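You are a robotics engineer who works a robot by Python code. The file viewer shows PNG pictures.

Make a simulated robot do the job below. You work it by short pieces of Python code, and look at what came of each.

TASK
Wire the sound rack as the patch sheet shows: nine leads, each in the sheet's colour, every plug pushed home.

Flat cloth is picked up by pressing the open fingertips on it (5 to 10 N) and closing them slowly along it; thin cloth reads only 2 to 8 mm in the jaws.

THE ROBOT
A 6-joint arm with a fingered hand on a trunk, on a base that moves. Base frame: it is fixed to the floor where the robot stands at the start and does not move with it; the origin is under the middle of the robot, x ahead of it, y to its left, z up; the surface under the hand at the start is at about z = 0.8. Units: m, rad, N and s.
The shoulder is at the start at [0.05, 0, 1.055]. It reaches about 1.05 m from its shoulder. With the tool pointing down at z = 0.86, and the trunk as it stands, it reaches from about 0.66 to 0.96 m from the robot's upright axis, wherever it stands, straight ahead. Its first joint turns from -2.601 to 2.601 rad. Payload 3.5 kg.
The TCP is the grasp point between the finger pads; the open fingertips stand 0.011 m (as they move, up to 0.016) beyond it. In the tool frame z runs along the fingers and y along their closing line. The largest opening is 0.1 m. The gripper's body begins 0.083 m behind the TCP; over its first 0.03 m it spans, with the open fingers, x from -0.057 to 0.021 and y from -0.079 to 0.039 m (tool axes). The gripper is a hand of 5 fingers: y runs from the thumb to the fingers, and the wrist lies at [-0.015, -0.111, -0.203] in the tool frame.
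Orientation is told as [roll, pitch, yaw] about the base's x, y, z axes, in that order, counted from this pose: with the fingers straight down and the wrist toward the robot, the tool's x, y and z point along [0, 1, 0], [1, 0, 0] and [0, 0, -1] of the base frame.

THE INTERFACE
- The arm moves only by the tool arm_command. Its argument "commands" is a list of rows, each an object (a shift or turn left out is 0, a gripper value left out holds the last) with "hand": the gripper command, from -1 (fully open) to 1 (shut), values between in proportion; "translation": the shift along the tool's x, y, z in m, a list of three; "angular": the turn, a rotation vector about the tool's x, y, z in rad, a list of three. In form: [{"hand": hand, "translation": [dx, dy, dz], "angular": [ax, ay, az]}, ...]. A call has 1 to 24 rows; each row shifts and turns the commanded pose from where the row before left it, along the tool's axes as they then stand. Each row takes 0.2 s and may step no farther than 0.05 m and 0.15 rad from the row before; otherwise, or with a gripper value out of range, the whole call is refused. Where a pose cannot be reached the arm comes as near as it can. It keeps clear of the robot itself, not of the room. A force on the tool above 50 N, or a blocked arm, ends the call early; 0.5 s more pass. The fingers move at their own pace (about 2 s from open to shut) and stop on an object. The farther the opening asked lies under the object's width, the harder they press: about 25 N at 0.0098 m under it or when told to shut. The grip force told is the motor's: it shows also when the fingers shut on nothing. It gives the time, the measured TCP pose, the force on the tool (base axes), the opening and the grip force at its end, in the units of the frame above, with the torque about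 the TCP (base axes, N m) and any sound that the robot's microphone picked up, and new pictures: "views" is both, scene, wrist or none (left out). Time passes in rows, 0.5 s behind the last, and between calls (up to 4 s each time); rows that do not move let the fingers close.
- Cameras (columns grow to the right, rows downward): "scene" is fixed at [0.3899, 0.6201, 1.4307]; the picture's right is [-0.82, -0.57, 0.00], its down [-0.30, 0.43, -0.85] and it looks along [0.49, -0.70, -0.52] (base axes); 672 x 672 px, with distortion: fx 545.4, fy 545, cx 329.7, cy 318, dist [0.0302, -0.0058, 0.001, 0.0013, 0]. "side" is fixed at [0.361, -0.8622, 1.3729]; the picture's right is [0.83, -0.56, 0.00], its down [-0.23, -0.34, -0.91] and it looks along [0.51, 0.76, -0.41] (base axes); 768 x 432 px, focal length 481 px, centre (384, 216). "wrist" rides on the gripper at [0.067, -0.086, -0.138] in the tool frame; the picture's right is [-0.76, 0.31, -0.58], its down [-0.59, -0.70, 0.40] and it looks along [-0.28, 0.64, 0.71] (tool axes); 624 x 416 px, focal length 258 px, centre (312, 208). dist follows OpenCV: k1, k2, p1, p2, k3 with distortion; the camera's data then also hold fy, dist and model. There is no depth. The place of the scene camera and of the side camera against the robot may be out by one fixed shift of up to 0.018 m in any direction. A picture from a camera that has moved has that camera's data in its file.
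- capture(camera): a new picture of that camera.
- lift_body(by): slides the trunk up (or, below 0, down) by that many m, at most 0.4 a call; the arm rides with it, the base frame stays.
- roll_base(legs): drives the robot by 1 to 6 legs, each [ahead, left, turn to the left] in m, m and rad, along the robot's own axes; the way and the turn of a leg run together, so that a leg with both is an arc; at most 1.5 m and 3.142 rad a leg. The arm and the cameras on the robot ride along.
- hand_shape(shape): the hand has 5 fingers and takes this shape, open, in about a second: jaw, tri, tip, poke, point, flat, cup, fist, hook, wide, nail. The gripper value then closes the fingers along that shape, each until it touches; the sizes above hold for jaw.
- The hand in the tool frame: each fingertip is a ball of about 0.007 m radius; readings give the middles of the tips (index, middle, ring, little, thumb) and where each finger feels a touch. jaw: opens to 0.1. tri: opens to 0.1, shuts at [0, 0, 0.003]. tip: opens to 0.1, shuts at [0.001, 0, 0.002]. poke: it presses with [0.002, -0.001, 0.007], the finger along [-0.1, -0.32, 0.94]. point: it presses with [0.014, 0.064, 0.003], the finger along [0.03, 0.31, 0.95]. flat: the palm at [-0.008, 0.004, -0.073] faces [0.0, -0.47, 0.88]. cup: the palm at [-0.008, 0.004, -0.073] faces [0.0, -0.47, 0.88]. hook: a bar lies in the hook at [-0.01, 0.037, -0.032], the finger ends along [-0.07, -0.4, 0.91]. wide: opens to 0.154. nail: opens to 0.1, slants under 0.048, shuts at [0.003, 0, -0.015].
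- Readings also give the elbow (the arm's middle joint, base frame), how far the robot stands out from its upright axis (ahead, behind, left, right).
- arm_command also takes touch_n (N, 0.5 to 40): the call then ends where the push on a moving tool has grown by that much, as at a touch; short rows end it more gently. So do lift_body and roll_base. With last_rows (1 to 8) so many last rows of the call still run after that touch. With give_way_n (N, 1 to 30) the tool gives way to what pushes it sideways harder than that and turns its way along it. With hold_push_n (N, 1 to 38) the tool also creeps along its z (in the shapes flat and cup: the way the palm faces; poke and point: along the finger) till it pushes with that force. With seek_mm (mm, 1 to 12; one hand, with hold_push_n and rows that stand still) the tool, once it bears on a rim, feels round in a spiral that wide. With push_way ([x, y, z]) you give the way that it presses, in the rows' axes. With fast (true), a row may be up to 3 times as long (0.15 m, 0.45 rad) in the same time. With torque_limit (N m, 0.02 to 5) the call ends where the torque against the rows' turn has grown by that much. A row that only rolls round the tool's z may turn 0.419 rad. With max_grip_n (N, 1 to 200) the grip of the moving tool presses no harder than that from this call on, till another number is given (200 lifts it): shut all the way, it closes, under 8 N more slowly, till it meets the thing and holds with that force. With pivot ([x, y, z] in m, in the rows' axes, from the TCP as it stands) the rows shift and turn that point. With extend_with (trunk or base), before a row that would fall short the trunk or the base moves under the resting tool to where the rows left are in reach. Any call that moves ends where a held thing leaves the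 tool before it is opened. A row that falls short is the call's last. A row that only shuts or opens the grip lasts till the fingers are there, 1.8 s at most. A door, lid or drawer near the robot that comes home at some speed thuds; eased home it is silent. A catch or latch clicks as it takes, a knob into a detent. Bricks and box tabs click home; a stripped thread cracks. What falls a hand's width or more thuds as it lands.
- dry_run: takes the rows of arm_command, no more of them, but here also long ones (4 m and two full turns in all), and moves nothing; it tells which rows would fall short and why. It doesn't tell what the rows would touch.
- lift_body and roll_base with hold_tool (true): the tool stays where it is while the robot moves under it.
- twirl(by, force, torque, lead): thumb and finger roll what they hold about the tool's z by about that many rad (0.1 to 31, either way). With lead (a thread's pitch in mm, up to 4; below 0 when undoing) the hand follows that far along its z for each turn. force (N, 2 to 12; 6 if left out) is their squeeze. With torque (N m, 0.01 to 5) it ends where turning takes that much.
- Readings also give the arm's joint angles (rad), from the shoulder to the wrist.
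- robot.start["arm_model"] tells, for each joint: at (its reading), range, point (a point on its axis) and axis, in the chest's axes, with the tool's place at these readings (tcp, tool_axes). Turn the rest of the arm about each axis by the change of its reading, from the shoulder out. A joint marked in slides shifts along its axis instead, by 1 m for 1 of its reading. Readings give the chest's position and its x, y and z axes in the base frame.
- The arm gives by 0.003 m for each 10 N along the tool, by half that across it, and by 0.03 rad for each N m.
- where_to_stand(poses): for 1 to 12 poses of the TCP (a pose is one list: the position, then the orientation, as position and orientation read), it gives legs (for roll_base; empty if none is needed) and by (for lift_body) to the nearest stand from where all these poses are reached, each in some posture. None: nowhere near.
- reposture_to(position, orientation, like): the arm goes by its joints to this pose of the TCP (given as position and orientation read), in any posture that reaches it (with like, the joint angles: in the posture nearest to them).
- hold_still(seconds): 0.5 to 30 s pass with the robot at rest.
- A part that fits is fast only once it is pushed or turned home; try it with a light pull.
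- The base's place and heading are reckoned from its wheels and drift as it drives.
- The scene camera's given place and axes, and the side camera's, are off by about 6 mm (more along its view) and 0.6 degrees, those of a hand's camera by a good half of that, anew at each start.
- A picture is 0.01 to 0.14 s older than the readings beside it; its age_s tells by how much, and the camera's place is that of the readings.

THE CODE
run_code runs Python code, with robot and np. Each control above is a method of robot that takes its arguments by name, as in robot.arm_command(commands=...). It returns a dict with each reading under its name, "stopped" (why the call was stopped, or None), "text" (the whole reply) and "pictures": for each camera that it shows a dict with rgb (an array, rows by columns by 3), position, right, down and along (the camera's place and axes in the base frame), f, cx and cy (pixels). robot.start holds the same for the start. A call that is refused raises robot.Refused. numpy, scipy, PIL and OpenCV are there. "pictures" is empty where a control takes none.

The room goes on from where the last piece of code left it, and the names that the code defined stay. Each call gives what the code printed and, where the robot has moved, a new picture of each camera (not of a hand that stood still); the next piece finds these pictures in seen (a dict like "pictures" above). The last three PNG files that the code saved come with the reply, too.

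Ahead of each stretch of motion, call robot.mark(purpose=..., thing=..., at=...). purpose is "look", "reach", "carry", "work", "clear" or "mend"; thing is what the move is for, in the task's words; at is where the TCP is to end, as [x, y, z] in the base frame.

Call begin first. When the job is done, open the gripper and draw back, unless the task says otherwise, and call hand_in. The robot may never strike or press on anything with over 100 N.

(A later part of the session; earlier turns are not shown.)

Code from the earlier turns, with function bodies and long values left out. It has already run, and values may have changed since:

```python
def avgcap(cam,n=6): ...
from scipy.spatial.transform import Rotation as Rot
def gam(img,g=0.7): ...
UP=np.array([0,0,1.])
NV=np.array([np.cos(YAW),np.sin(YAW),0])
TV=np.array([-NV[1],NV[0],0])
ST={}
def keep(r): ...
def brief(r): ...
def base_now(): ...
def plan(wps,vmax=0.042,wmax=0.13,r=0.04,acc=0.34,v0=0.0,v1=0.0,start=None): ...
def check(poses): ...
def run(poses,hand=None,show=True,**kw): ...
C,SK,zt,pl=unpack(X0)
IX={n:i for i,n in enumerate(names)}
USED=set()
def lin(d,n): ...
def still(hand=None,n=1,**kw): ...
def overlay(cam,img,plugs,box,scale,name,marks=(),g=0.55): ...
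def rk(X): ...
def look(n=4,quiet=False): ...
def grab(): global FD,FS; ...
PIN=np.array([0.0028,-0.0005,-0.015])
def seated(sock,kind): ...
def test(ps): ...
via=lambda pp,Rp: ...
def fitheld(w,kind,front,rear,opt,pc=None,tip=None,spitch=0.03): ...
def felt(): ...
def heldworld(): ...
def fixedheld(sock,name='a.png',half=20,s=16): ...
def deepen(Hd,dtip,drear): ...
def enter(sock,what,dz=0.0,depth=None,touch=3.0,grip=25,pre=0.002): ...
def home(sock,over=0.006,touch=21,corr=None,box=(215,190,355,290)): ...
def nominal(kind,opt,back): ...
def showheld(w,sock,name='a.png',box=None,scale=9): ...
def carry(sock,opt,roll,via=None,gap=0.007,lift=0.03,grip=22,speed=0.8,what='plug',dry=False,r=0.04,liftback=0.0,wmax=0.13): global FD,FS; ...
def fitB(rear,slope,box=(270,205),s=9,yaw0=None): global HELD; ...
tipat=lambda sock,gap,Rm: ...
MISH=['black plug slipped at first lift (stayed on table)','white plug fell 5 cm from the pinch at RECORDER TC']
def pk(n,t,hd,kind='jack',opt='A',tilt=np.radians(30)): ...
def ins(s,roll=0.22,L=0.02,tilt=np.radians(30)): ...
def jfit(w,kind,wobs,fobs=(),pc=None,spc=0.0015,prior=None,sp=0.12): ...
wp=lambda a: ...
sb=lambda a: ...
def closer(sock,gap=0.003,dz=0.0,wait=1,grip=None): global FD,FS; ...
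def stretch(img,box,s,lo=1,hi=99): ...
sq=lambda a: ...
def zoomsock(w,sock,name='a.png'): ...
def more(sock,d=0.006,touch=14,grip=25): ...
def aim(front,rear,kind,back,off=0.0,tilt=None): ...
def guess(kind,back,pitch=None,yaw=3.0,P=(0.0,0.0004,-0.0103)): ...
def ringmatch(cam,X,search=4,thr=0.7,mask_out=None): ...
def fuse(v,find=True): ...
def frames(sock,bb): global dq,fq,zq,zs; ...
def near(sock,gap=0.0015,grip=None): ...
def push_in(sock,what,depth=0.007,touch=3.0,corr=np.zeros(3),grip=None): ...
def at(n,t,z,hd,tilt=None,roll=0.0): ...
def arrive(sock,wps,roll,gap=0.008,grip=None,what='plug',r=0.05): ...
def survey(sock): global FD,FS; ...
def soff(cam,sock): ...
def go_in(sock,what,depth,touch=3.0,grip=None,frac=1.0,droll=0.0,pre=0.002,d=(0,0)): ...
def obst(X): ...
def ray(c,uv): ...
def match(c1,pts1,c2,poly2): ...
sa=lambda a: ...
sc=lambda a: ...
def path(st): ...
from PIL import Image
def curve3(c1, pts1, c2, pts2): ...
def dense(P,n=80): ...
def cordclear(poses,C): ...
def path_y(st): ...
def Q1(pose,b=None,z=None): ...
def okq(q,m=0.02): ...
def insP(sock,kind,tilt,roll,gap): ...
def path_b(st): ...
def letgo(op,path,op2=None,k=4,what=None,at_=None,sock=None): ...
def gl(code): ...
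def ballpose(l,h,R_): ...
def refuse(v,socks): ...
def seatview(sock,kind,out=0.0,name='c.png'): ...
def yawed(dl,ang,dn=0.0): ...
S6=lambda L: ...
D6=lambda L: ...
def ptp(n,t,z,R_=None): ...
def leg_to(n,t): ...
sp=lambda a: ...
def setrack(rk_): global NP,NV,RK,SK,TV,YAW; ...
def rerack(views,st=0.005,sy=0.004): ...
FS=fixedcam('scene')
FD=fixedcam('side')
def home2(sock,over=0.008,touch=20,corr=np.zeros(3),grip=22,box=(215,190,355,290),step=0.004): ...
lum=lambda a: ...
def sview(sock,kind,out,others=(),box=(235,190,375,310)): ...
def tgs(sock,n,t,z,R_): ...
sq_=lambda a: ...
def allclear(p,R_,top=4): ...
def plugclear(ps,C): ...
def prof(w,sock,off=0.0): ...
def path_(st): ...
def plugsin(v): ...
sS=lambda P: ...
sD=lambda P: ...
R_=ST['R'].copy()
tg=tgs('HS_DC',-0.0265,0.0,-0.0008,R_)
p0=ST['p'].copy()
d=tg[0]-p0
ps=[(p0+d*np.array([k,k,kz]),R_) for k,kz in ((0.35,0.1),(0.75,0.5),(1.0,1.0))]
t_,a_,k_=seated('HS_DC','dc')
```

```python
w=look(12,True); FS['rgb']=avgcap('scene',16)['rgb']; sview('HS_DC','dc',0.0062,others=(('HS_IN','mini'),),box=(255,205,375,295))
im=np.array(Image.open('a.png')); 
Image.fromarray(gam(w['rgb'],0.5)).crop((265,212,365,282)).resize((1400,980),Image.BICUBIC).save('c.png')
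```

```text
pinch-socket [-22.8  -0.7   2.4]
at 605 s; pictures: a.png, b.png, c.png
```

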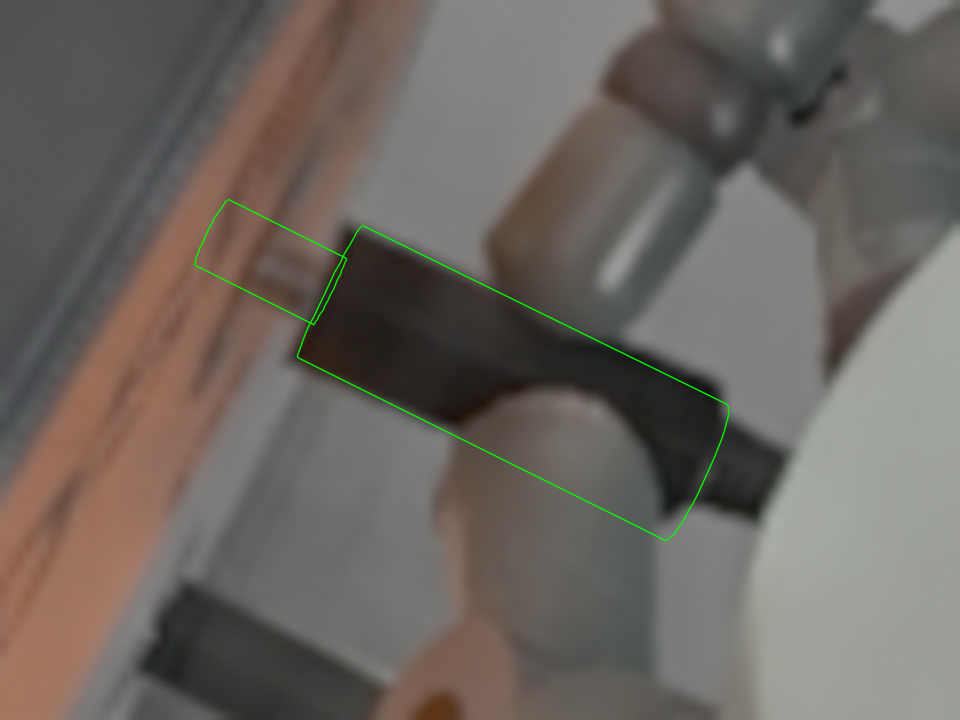

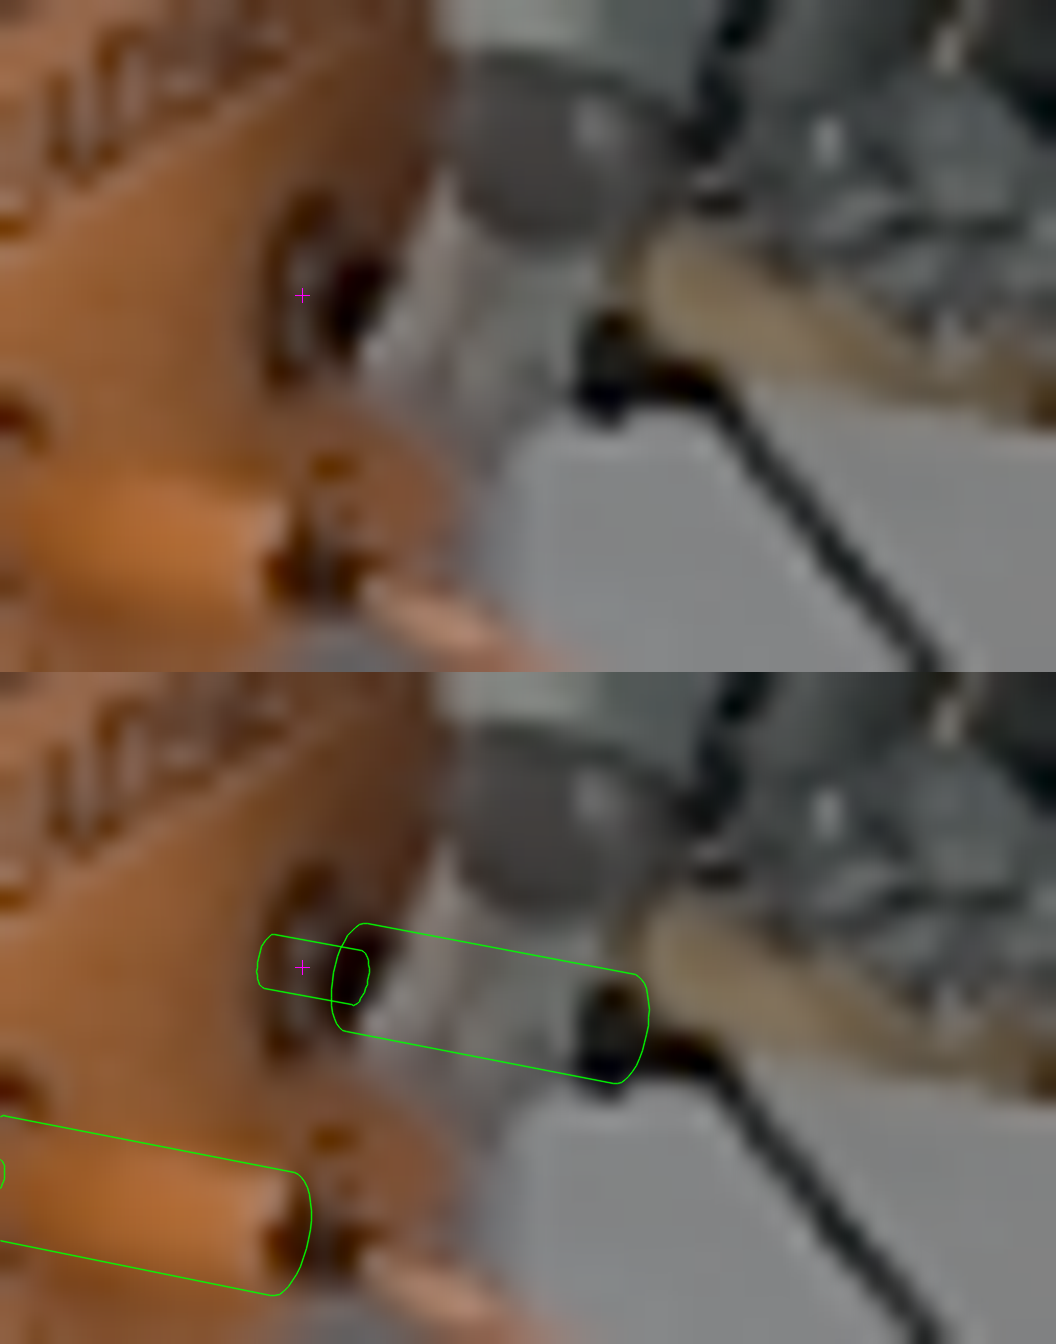

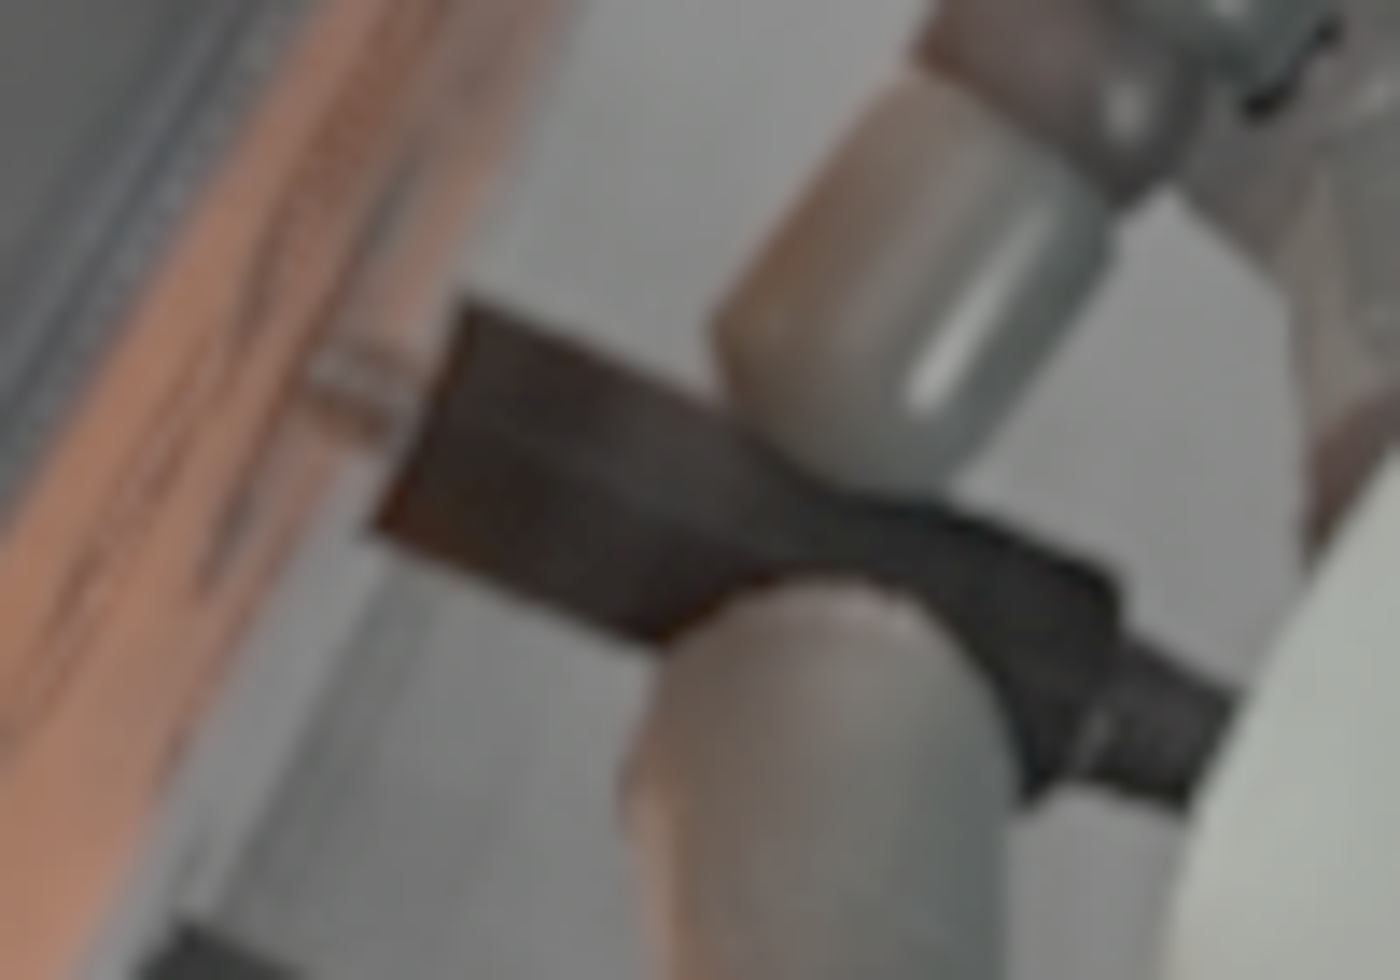

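```python
S_=SK[IX['HS_DC']]+0.002*NV; p0=ST['p'].copy(); R_=ST['R'].copy()
# rear up = rotation that lifts points on the -n side
axp=np.cross(-NV,UP); 
rv=UP*np.radians(-6.5)+axp*np.radians(2.5)
ps=[]
for k in (1/3,2/3,1):
    M=Rot.from_rotvec(rv*k).as_matrix(); ps.append((S_+M@(p0-S_),M@R_))
print(((rk(ps[-1][0]+ps[-1][1]@PIN)-rk(SK[IX['HS_DC']]))*1000).round(1)); check(ps+[(ps[-1][0]+0.012*NV,ps[-1][1])])
robot.mark(purpose="mend",thing="black lead plug in HEADSETS DC",at=[float(x) for x in ps[-1][0]])
r=run(ps,1.0,touch_n=10,max_grip_n=25)
w=look(12,True); FS['rgb']=avgcap('scene',16)['rgb']; sview('HS_DC','dc',0.0058,others=(('HS_IN','mini'),),box=(255,205,375,295))
```

```text
[-22.6   2.1   3.4]
4 rows; clear {'rack': (0.002, 'thumbip'), 'sheet': (0.059, 'cam'), 'table': (0.137, 'idxdip'), 'plugs': (0.007, 'thumbip')} slide 0.281..0.300 q5 -1.10..-1.03 |q4| 0.48 |q6| 1.54 dq 0.04
time: 605.6 | position: [1.0933, -0.416, 0.9262] | orientation: [0.359, 0.116, -1.508] | contact_force: [-9.3, -2.7, 1.7] | wrist_torque: [0.05, -0.11, -0.04] | opening: 0.0035 | finger_force: 25.0 | fingertips: [[0.0043, 0.0082, -0.0161], [-0.008, -0.0162, -0.0485], [-0.0232, -0.0199, -0.0549], [-0.032, -0.0178, -0.0634], [-0.0012, -0.01, -0.0152]] | touch: [[0.0035, 0.0049, -0.0131], -, -, -, [0.0007, -0.006, -0.0142]] | joint angles: [0.232, 1.531, 0.0, 0.288, -0.469, -1.098, 1.525] | joints allow a turn about the tool's z of: [0.349, -2.269]
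   off target mm [-0.3  0.2 -1.8] rad [0.008 0.    0.004]
pinch-socket [-23.4   2.5   1.7]
at 606 s; pictures: scene, wrist, side, a.png, b.png
```

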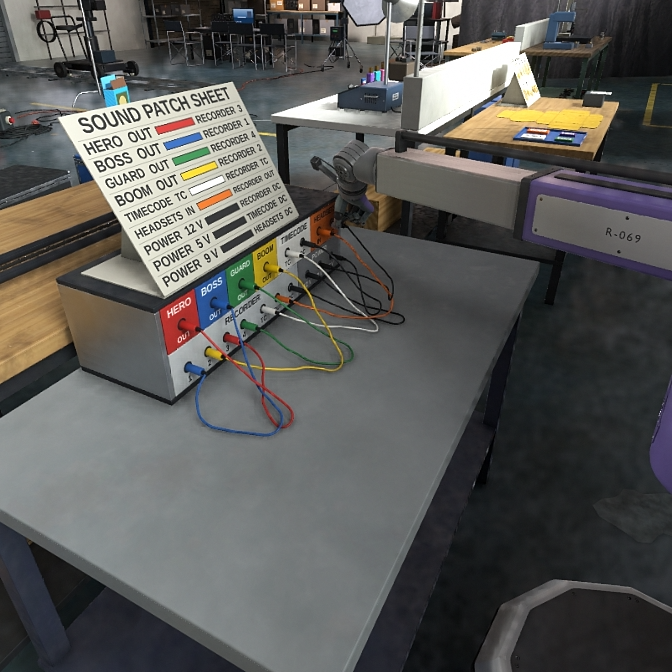

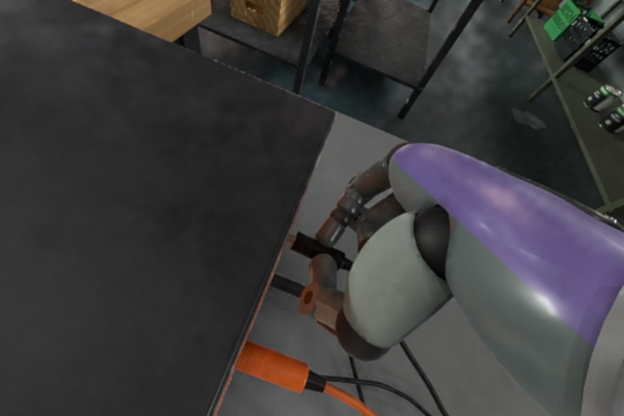

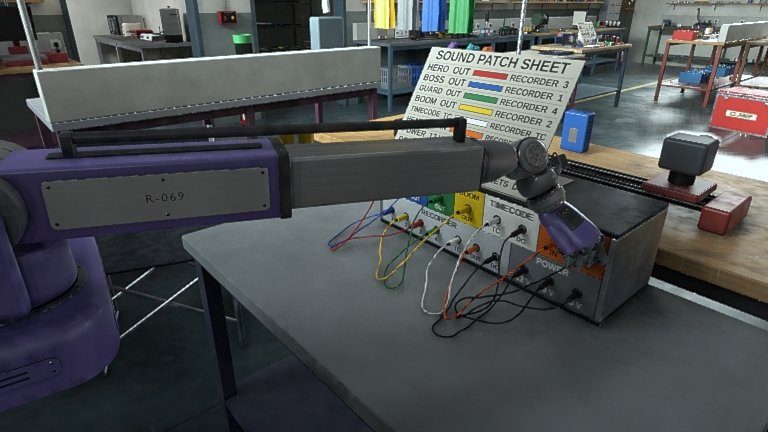

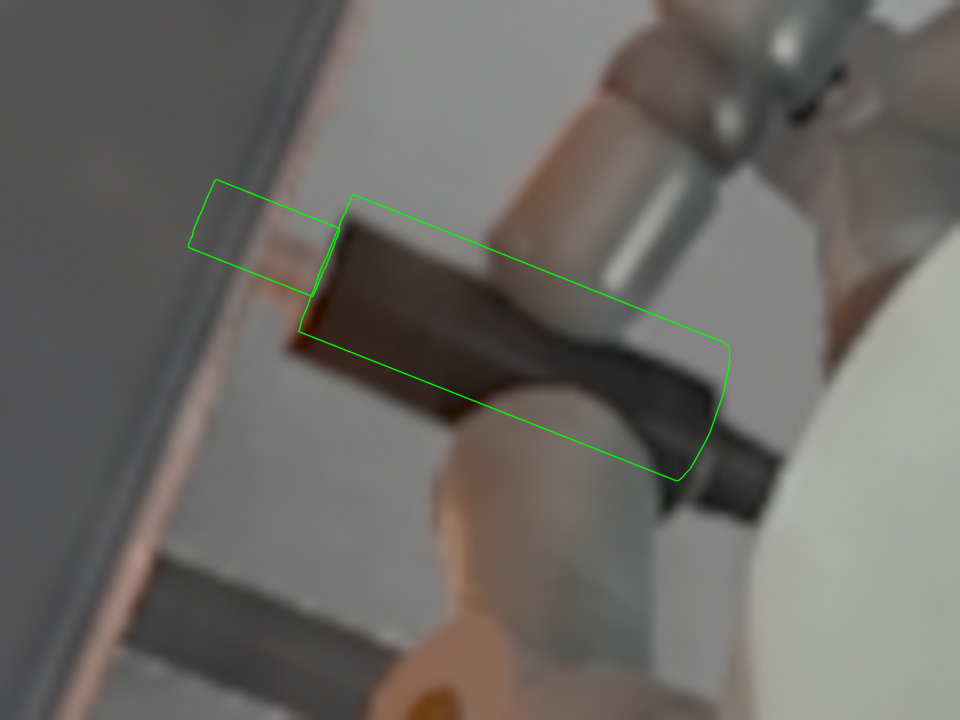

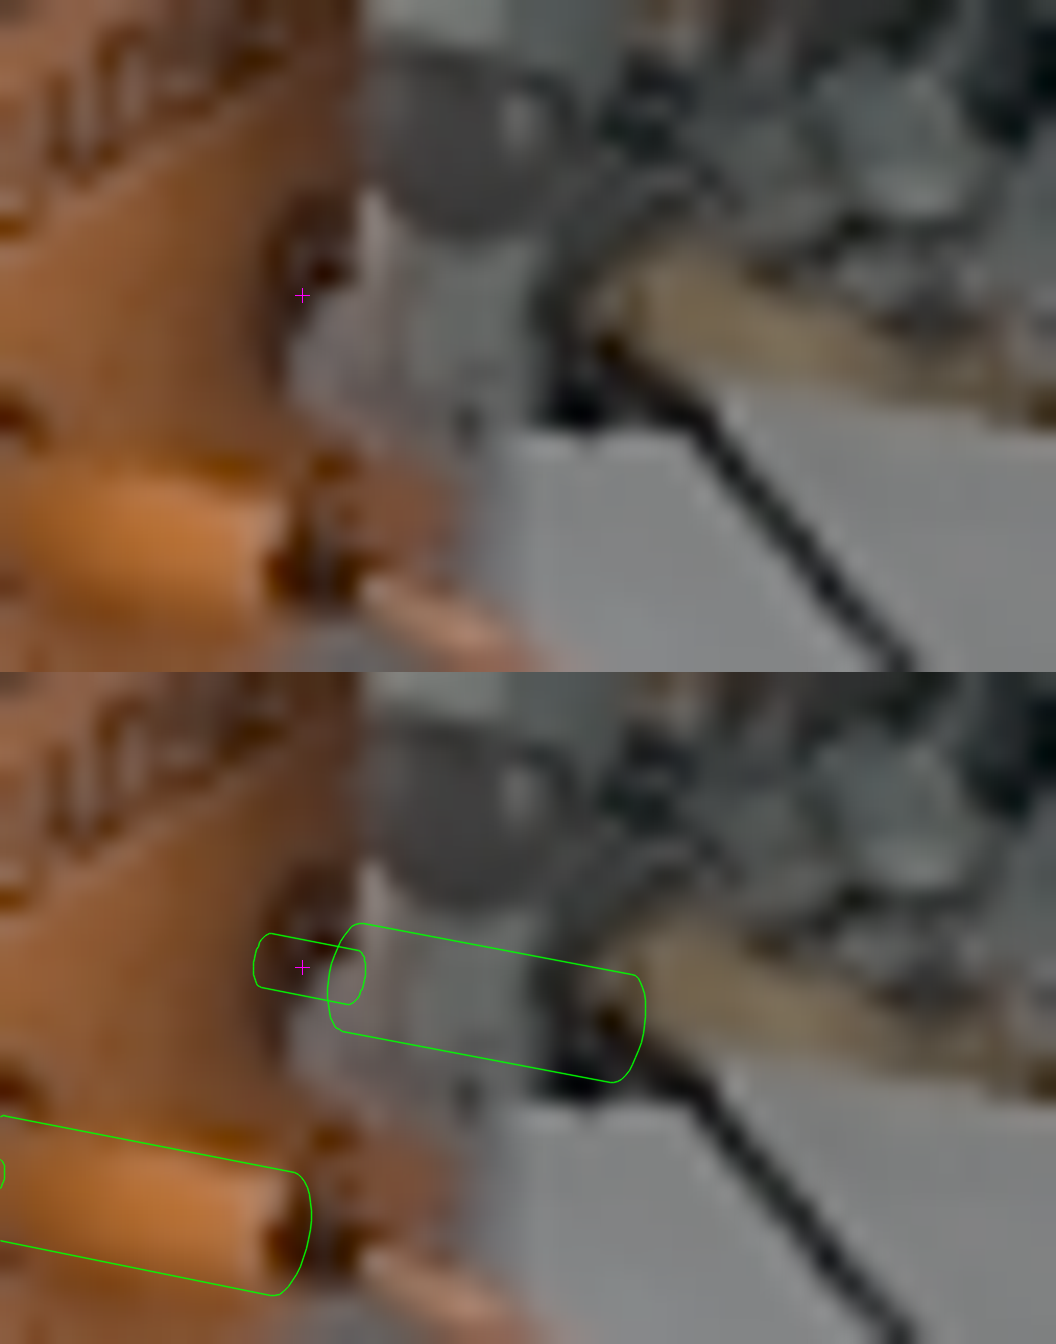

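```python
r=run(lin(0.0022*UP-0.0004*TV,2),1.0,touch_n=10,max_grip_n=25)
w=look(12,True); FS['rgb']=avgcap('scene',16)['rgb']; sview('HS_DC','dc',0.0058,others=(('HS_IN','mini'),),box=(255,205,375,295))
f=np.array(ST['contact_force']); print(f@NV,f@TV,f[2])
```

```text
time: 606.3 | position: [1.0933, -0.4151, 0.9271] | orientation: [0.36, 0.116, -1.512] | contact_force: [-9.0, -3.3, -0.1] | wrist_torque: [0.05, -0.14, -0.04] | opening: 0.0035 | finger_force: 25.0 | fingertips: [[0.0043, 0.0082, -0.0161], [-0.008, -0.0162, -0.0485], [-0.0232, -0.0199, -0.0549], [-0.032, -0.0178, -0.0634], [-0.0012, -0.01, -0.0152]] | touch: [[0.0034, 0.0049, -0.0137], -, -, -, [-0.0001, -0.0064, -0.0128]] | joint angles: [0.232, 1.531, 0.0, 0.29, -0.469, -1.1, 1.529] | joints allow a turn about the tool's z of: [0.349, -2.269]
   off target mm [ 0.5  1.1 -1.4] rad [ 0.001 -0.001 -0.004]
pinch-socket [-23.2   2.7   2.4]
-9.321596549492618 -2.2355844355531085 -0.1
at 606 s; pictures: scene, wrist, side, a.png, b.png
```

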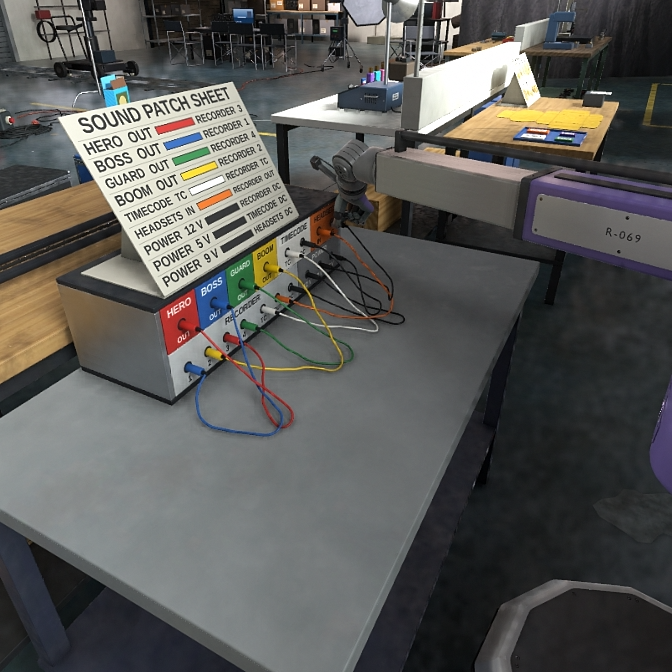

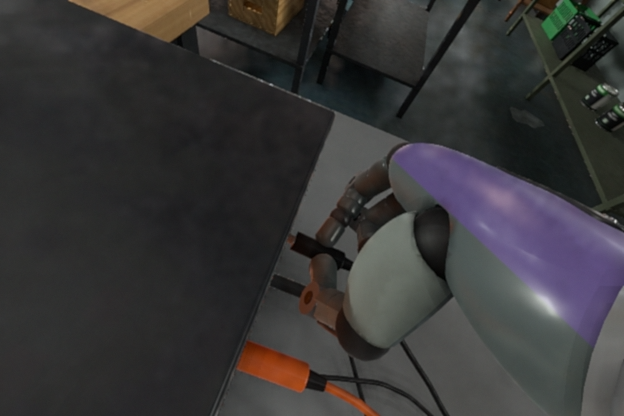

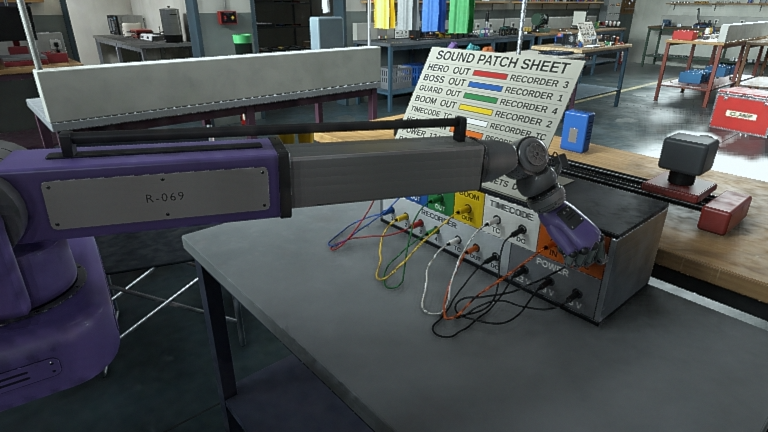

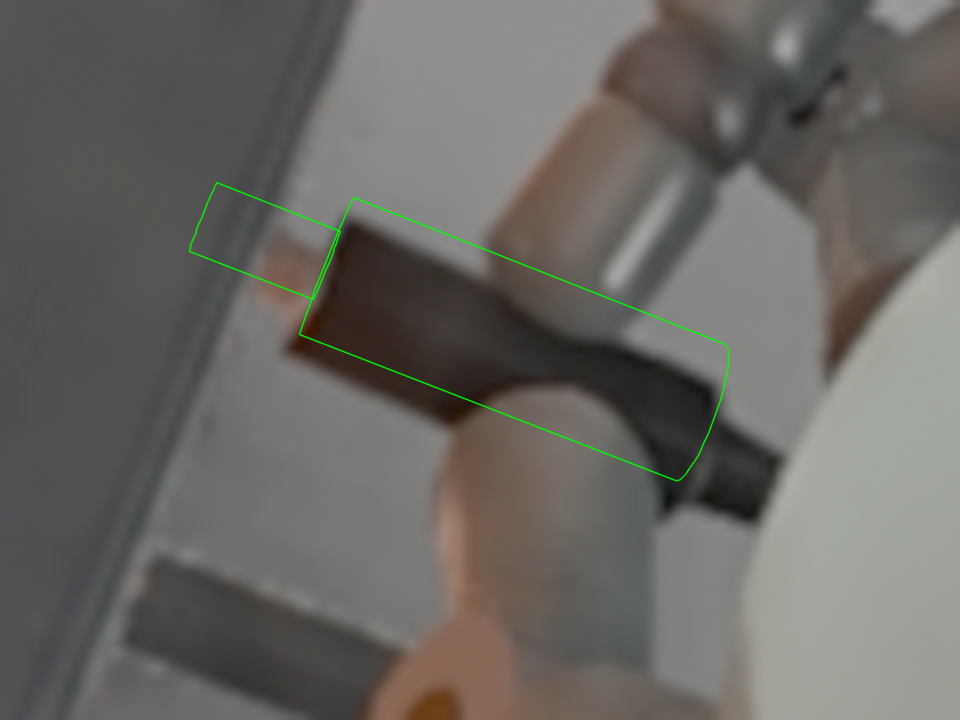

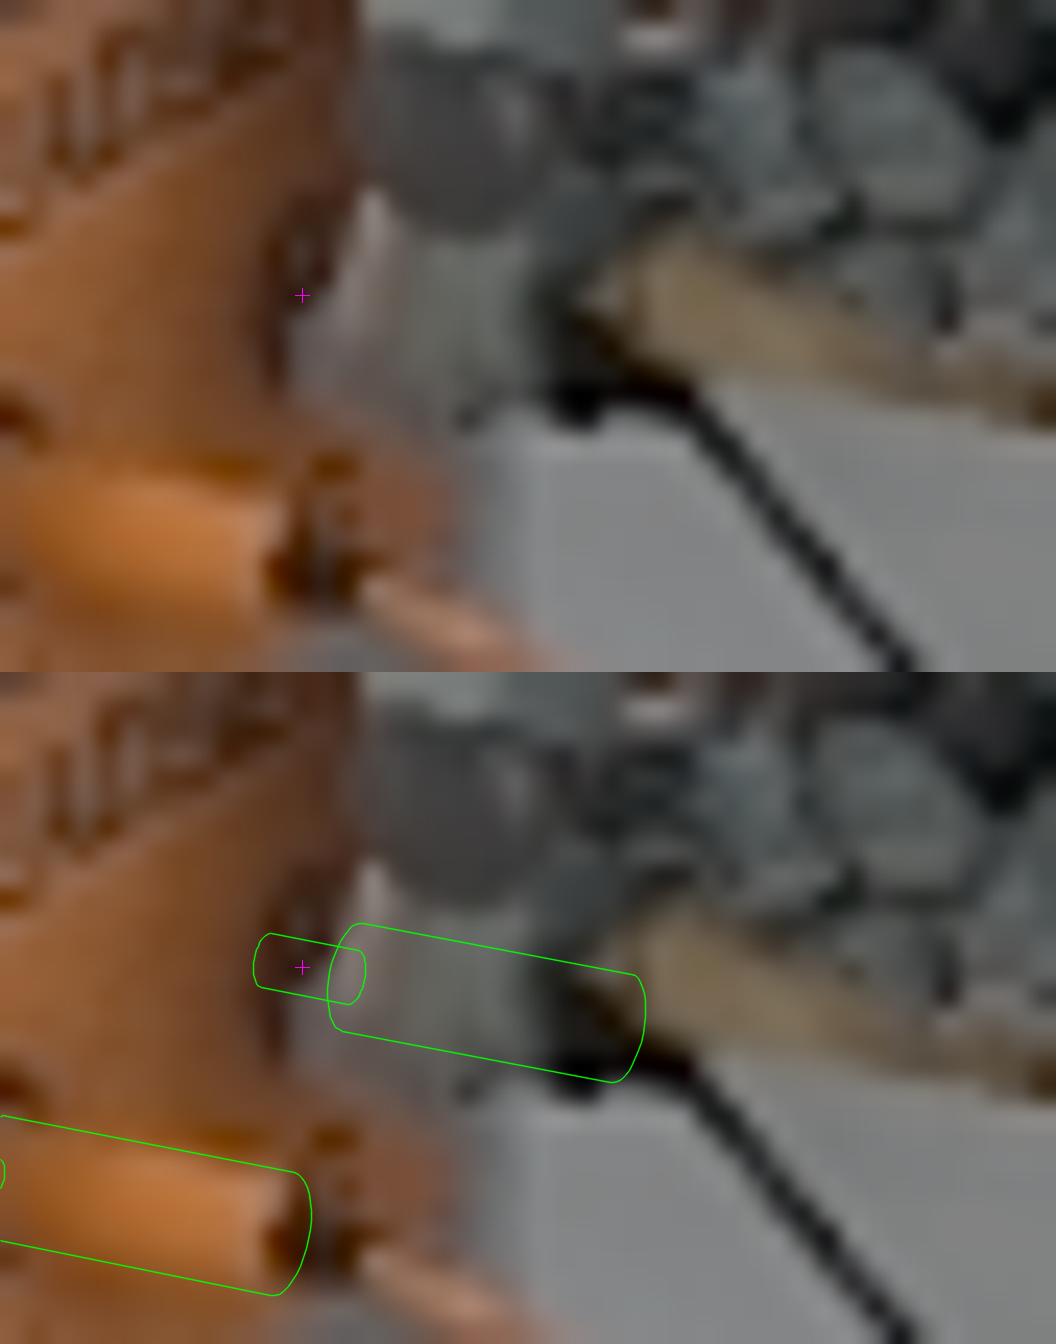

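```python
robot.mark(purpose="work",thing="black lead plug into HEADSETS DC",at=[float(x) for x in ST['p']+0.005*NV])
ps=[(ST['p']-0.0006*TV*min(1,(i+1)/2)+0.0027*(i+1)*NV,ST['R']) for i in range(4)]
r=run(ps,1.0,touch_n=14,max_grip_n=25)
if 'snap' in r['text']: USED.add('HS_DC')
w=look(12,True); FS['rgb']=avgcap('scene',16)['rgb']; sview('HS_DC','dc',0.001,others=(('HS_IN','mini'),),box=(255,205,375,295))
f=np.array(ST['contact_force']); print(f@NV,f@TV,f[2])
```

```text
time: 607.4 | position: [1.1001, -0.4172, 0.9289] | orientation: [0.359, 0.118, -1.513] | contact_force: [-20.6, -1.2, -0.2] | wrist_torque: [0.06, -0.24, -0.12] | opening: 0.0036 | finger_force: 25.0 | fingertips: [[0.0038, 0.009, -0.0157], [-0.008, -0.0162, -0.0485], [-0.0232, -0.0199, -0.0549], [-0.032, -0.0178, -0.0634], [-0.0028, -0.0096, -0.0146]] | touch: [[0.0023, 0.0064, -0.0134], -, -, -, [-0.0004, -0.0047, -0.0131]] | joint angles: [0.229, 1.534, 0.0, 0.297, -0.471, -1.107, 1.532] | joints allow a turn about the tool's z of: [0.349, -2.269] | heard: snap
   off target mm [-3.6 -2.3  1.9] rad [ 0.003  0.    -0.   ]
pinch-socket [-16.5   0.4   5.1]
-20.60037262636684 1.1935860483583765 -0.2
at 607 s; pictures: scene, wrist, side, a.png, b.png
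```

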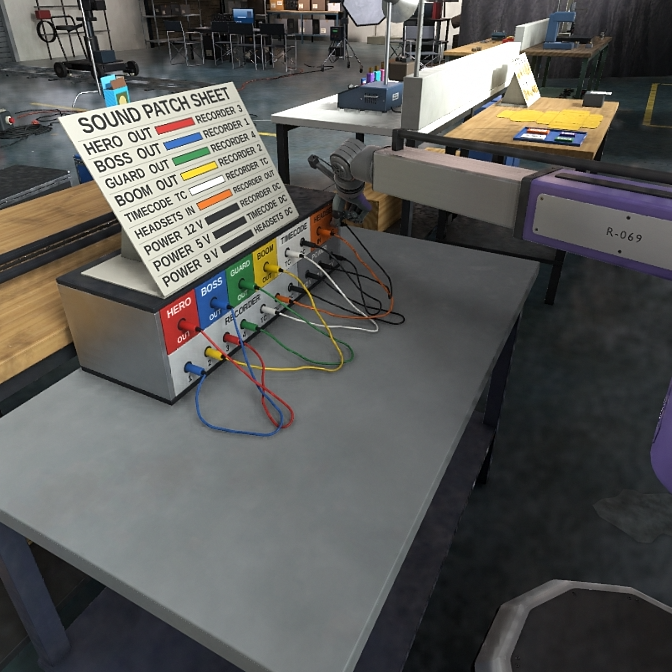

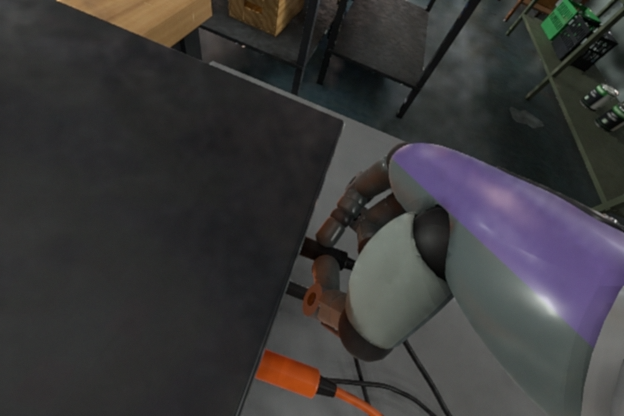

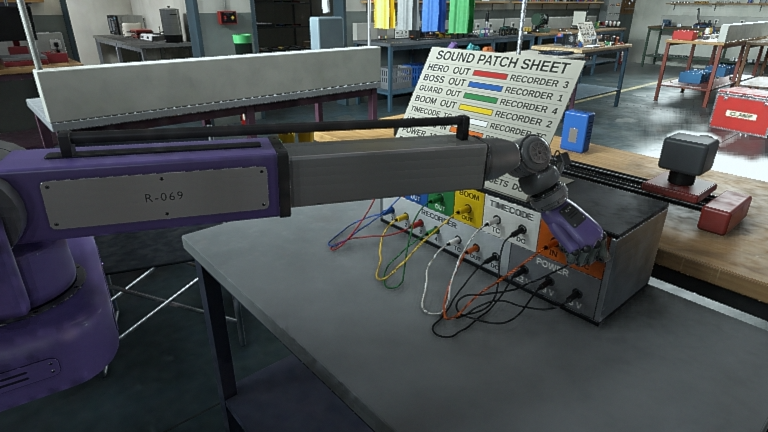

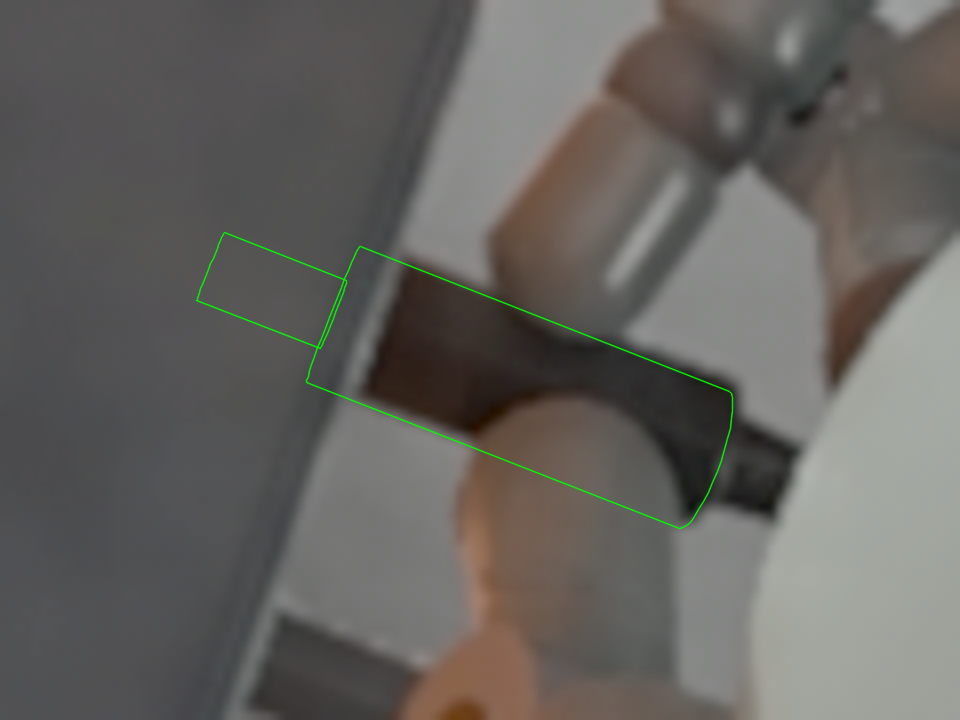

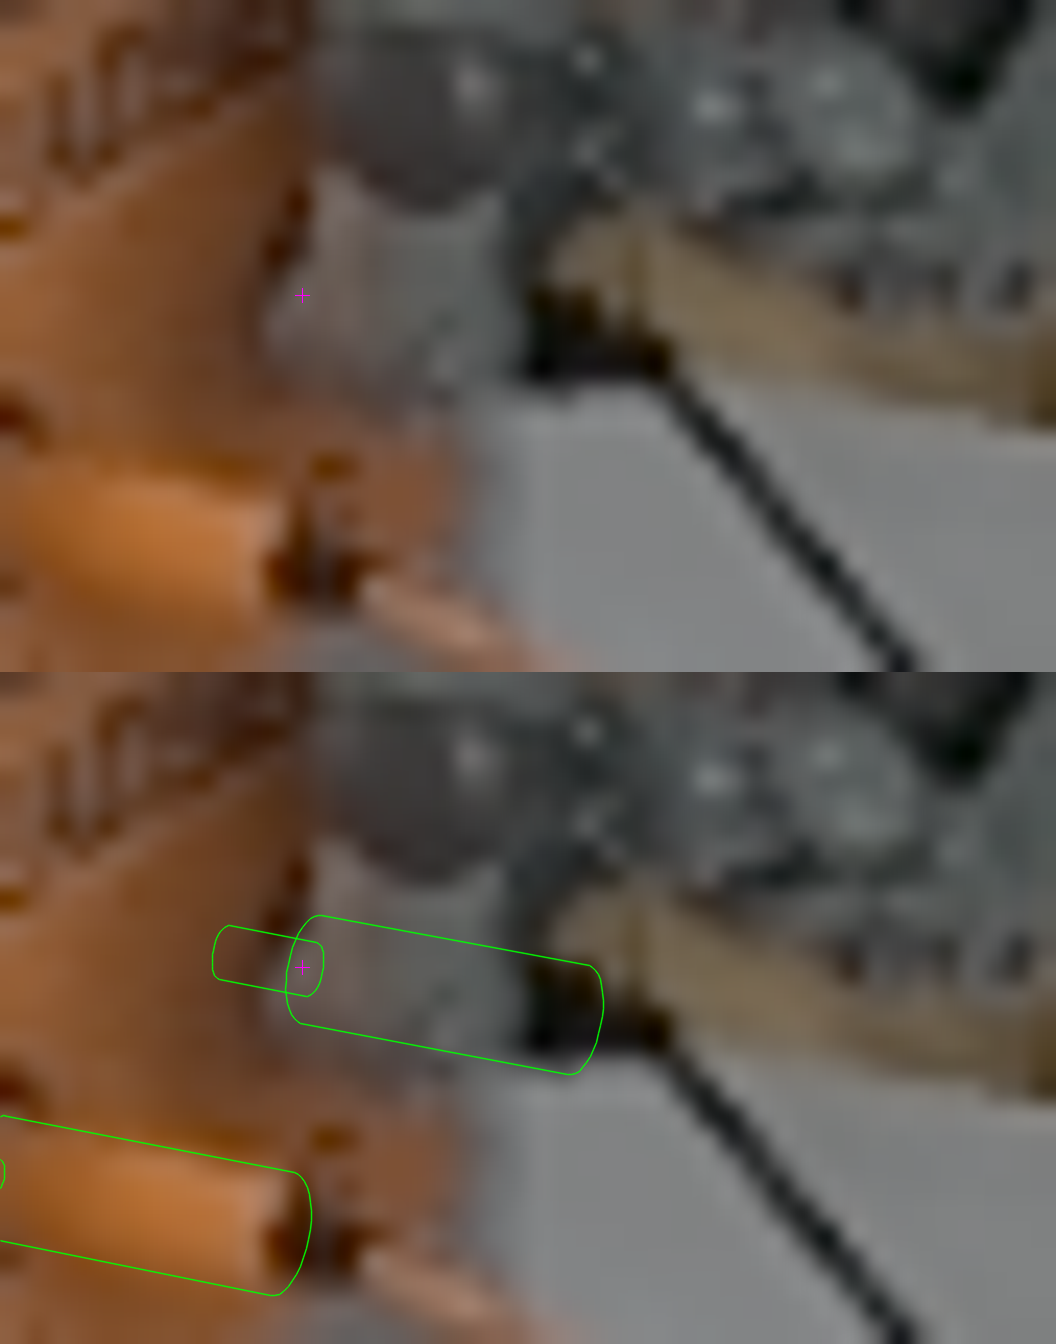

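```python
SKIP='HS_DC'; base,zc=base_now()
def path_(st):
    p0,R_=st
    return plan([(p0+0.018*UP-0.020*NV,R_,0.45),(p0+0.03*UP-0.055*NV,R_,0.6)],r=0.02,start=st)
r=letgo(0.020,path_,sock='black lead plug in HEADSETS DC'); SKIP=None
w=look(12,True); FS['rgb']=avgcap('scene',16)['rgb']; FD['rgb']=avgcap('side',12)['rgb']
pl=[(seated(s,k)[0]-0.001*NV,NV,k) for s,k in (('HS_DC','dc'),('HS_IN','mini'),('P5','dc'),('P9','dc'))]
Image.fromarray(np.hstack([overlay(w['cam'],w['rgb'],m,(90,185,290,385),4,None,g=0.5) for m in ([],pl)])).save('a.png')
```

```text
5 rows; clear {'rack': (0.014, 'thumbip'), 'sheet': (0.069, 'cam'), 'table': (0.144, 'idxdip'), 'plugs': (0.013, 'thumbip')} slide 0.247..0.293 q5 -1.13..-1.11 |q4| 0.47 |q6| 1.52 dq 0.01
time: 610.5 | position: [1.0459, -0.4218, 0.9583] | orientation: [0.361, 0.115, -1.509] | contact_force: [0.2, -0.1, 0.2] | wrist_torque: [0.02, -0.01, 0.0] | opening: 0.0201 | finger_force: 0.1 | fingertips: [[0.0028, 0.0179, -0.0143], [-0.0091, -0.0125, -0.0329], [-0.0228, -0.0153, -0.0409], [-0.0323, -0.0161, -0.0489], [0.0016, -0.0177, -0.0154]] | joint angles: [0.257, 1.573, 0.0, 0.244, -0.449, -1.124, 1.482] | joints allow a turn about the tool's z of: [0.873, -2.793]
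   off target mm [ 0.7  1.6 -1.4]
at 611 s; pictures: scene, wrist, side, a.png
```

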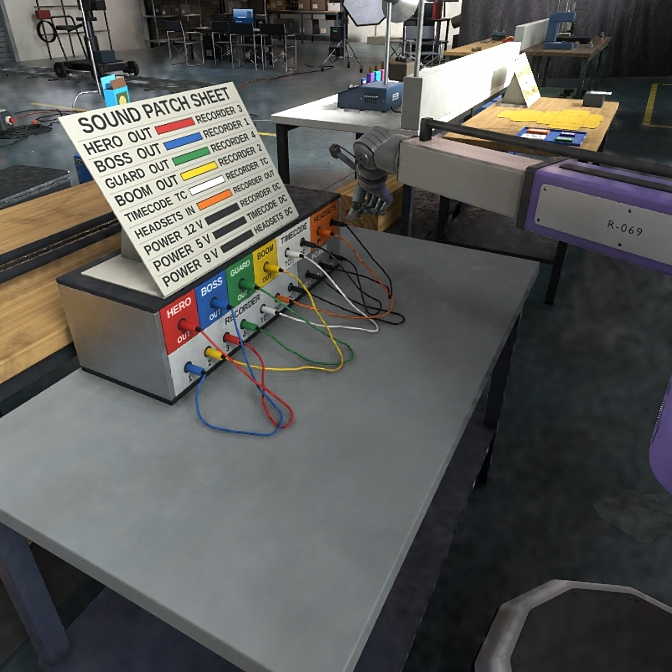

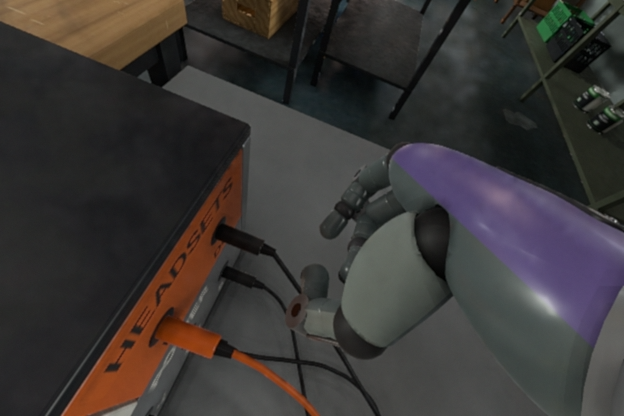

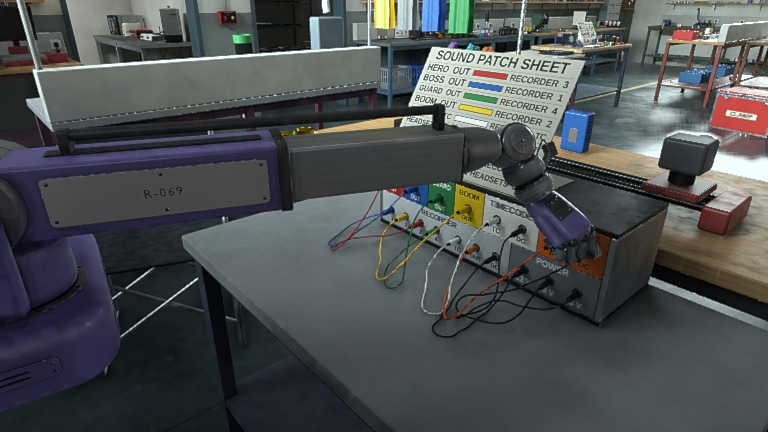

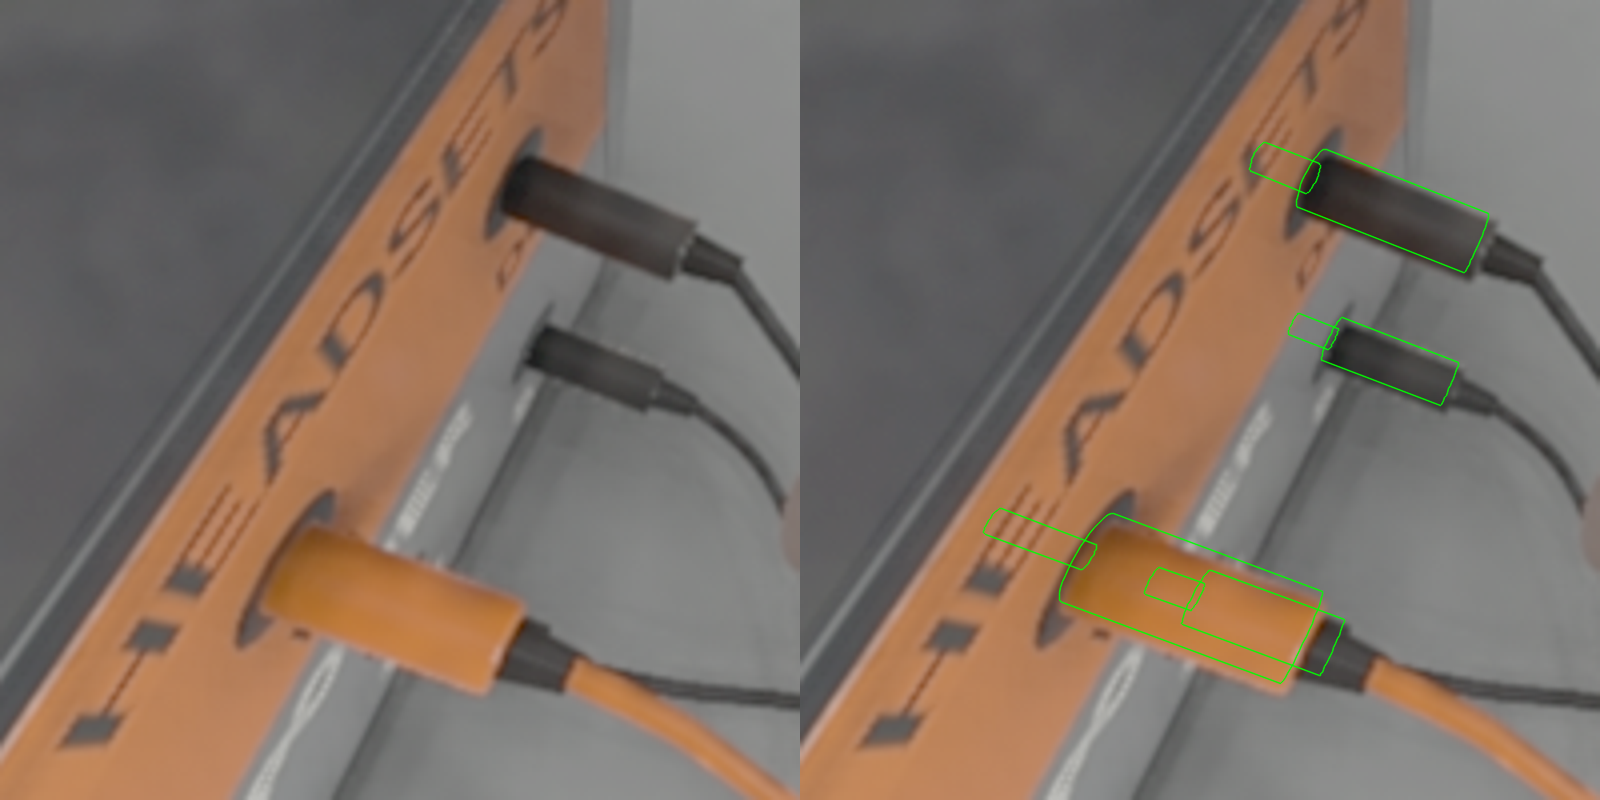

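```python
tgt=at(-0.30,-0.52,0.985,-3,21,0.1)
ps=plan([tgt],v0=0.3); Q=check(ps); assert Q[:,3].min()>0.005
robot.mark(purpose="clear",thing="sound rack",at=[float(x) for x in tgt[0]])
r=run(ps,[None]+[-1.0]*(len(ps)-1),max_grip_n=200)
r=keep(robot.hold_still(seconds=1.5)); brief(r)
grab(); FS['rgb']=avgcap('scene',16)['rgb']; FD['rgb']=avgcap('side',16)['rgb']
Image.fromarray(gam(FS['rgb'],0.75)).crop((150,185,420,450)).resize((1350,1325),Image.BICUBIC).save('a.png')
Image.fromarray(gam(FD['rgb'],0.7)).crop((320,140,640,360)).resize((1600,1100),Image.BICUBIC).save('b.png')
Image.fromarray(gam(FS['rgb'],0.9)).crop((55,75,310,305)).resize((1020,920),Image.BICUBIC).save('c.png')
print(sorted(USED),len(USED)); print(MISH)
```

```text
8 rows; clear {'rack': (0.08, 'thumbip'), 'sheet': (0.122, 'cam'), 'table': (0.169, 'idxdip'), 'plugs': (0.05, 'thumbip')} slide 0.025..0.226 q5 -1.12..-1.08 |q4| 0.45 |q6| 1.47 dq 0.04
time: 612.7 | position: [0.8156, -0.4297, 0.9701] | orientation: [0.366, 0.099, -1.506] | contact_force: [0.9, -0.2, 1.1] | wrist_torque: [-0.03, 0.04, -0.02] | opening: 0.098 | finger_force: 0.2 | fingertips: [[0.0014, 0.0554, -0.0008], [-0.0091, -0.0125, -0.0329], [-0.0228, -0.0153, -0.0409], [-0.0323, -0.0161, -0.0489], [-0.0003, -0.0577, 0.0027]] | joint angles: [0.386, 1.593, 0.0, 0.026, -0.396, -1.08, 1.342] | joints allow a turn about the tool's z of: [1.92, -0.175]
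   off target mm [-0.3 -1.   0.1] rad [-0.001  0.     0.001]
time: 614.2 | position: [0.8157, -0.4296, 0.97] | orientation: [0.363, 0.101, -1.509] | contact_force: [0.1, 0.5, -0.6] | mean force: [-0.09, -0.08, -0.02] | wrist_torque: [-0.01, 0.03, 0.02] | opening: 0.098 | finger_force: 0.2 | fingertips: [[0.0014, 0.0554, -0.0008], [-0.0091, -0.0125, -0.0329], [-0.0228, -0.0153, -0.0409], [-0.0323, -0.0161, -0.0489], [-0.0003, -0.0577, 0.0027]] | joint angles: [0.386, 1.593, 0.0, 0.026, -0.398, -1.082, 1.342]
['BOOM', 'BOSS', 'GUARD', 'HERO', 'HS_DC', 'HS_IN', 'P12', 'P5', 'P9', 'R1', 'R2', 'R3', 'R4', 'R_DC', 'R_OUT', 'R_TC', 'TC_DC', 'TC_TC'] 18
['black plug slipped at first lift (stayed on table)', 'white plug fell 5 cm from the pinch at RECORDER TC', 'orange plug slipped out of the pinch ~30 cm up while its cord was drawn from under the blue one; it fell on the table (thud); blue lead shifted a few cm', 'second black lead slipped out of the pinch while hanging, fell ~55 cm onto the table', 'third black plug rolled out of the pinch while its cord uncurled, fell ~5 cm onto the table', 'same black plug sprang out of the pinch again ~3 cm above the table', 'HS_DC plug stalled part-way (slid in the pinch), regripped']
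at 614 s; pictures: scene, wrist, side, a.png, b.png, c.png
```

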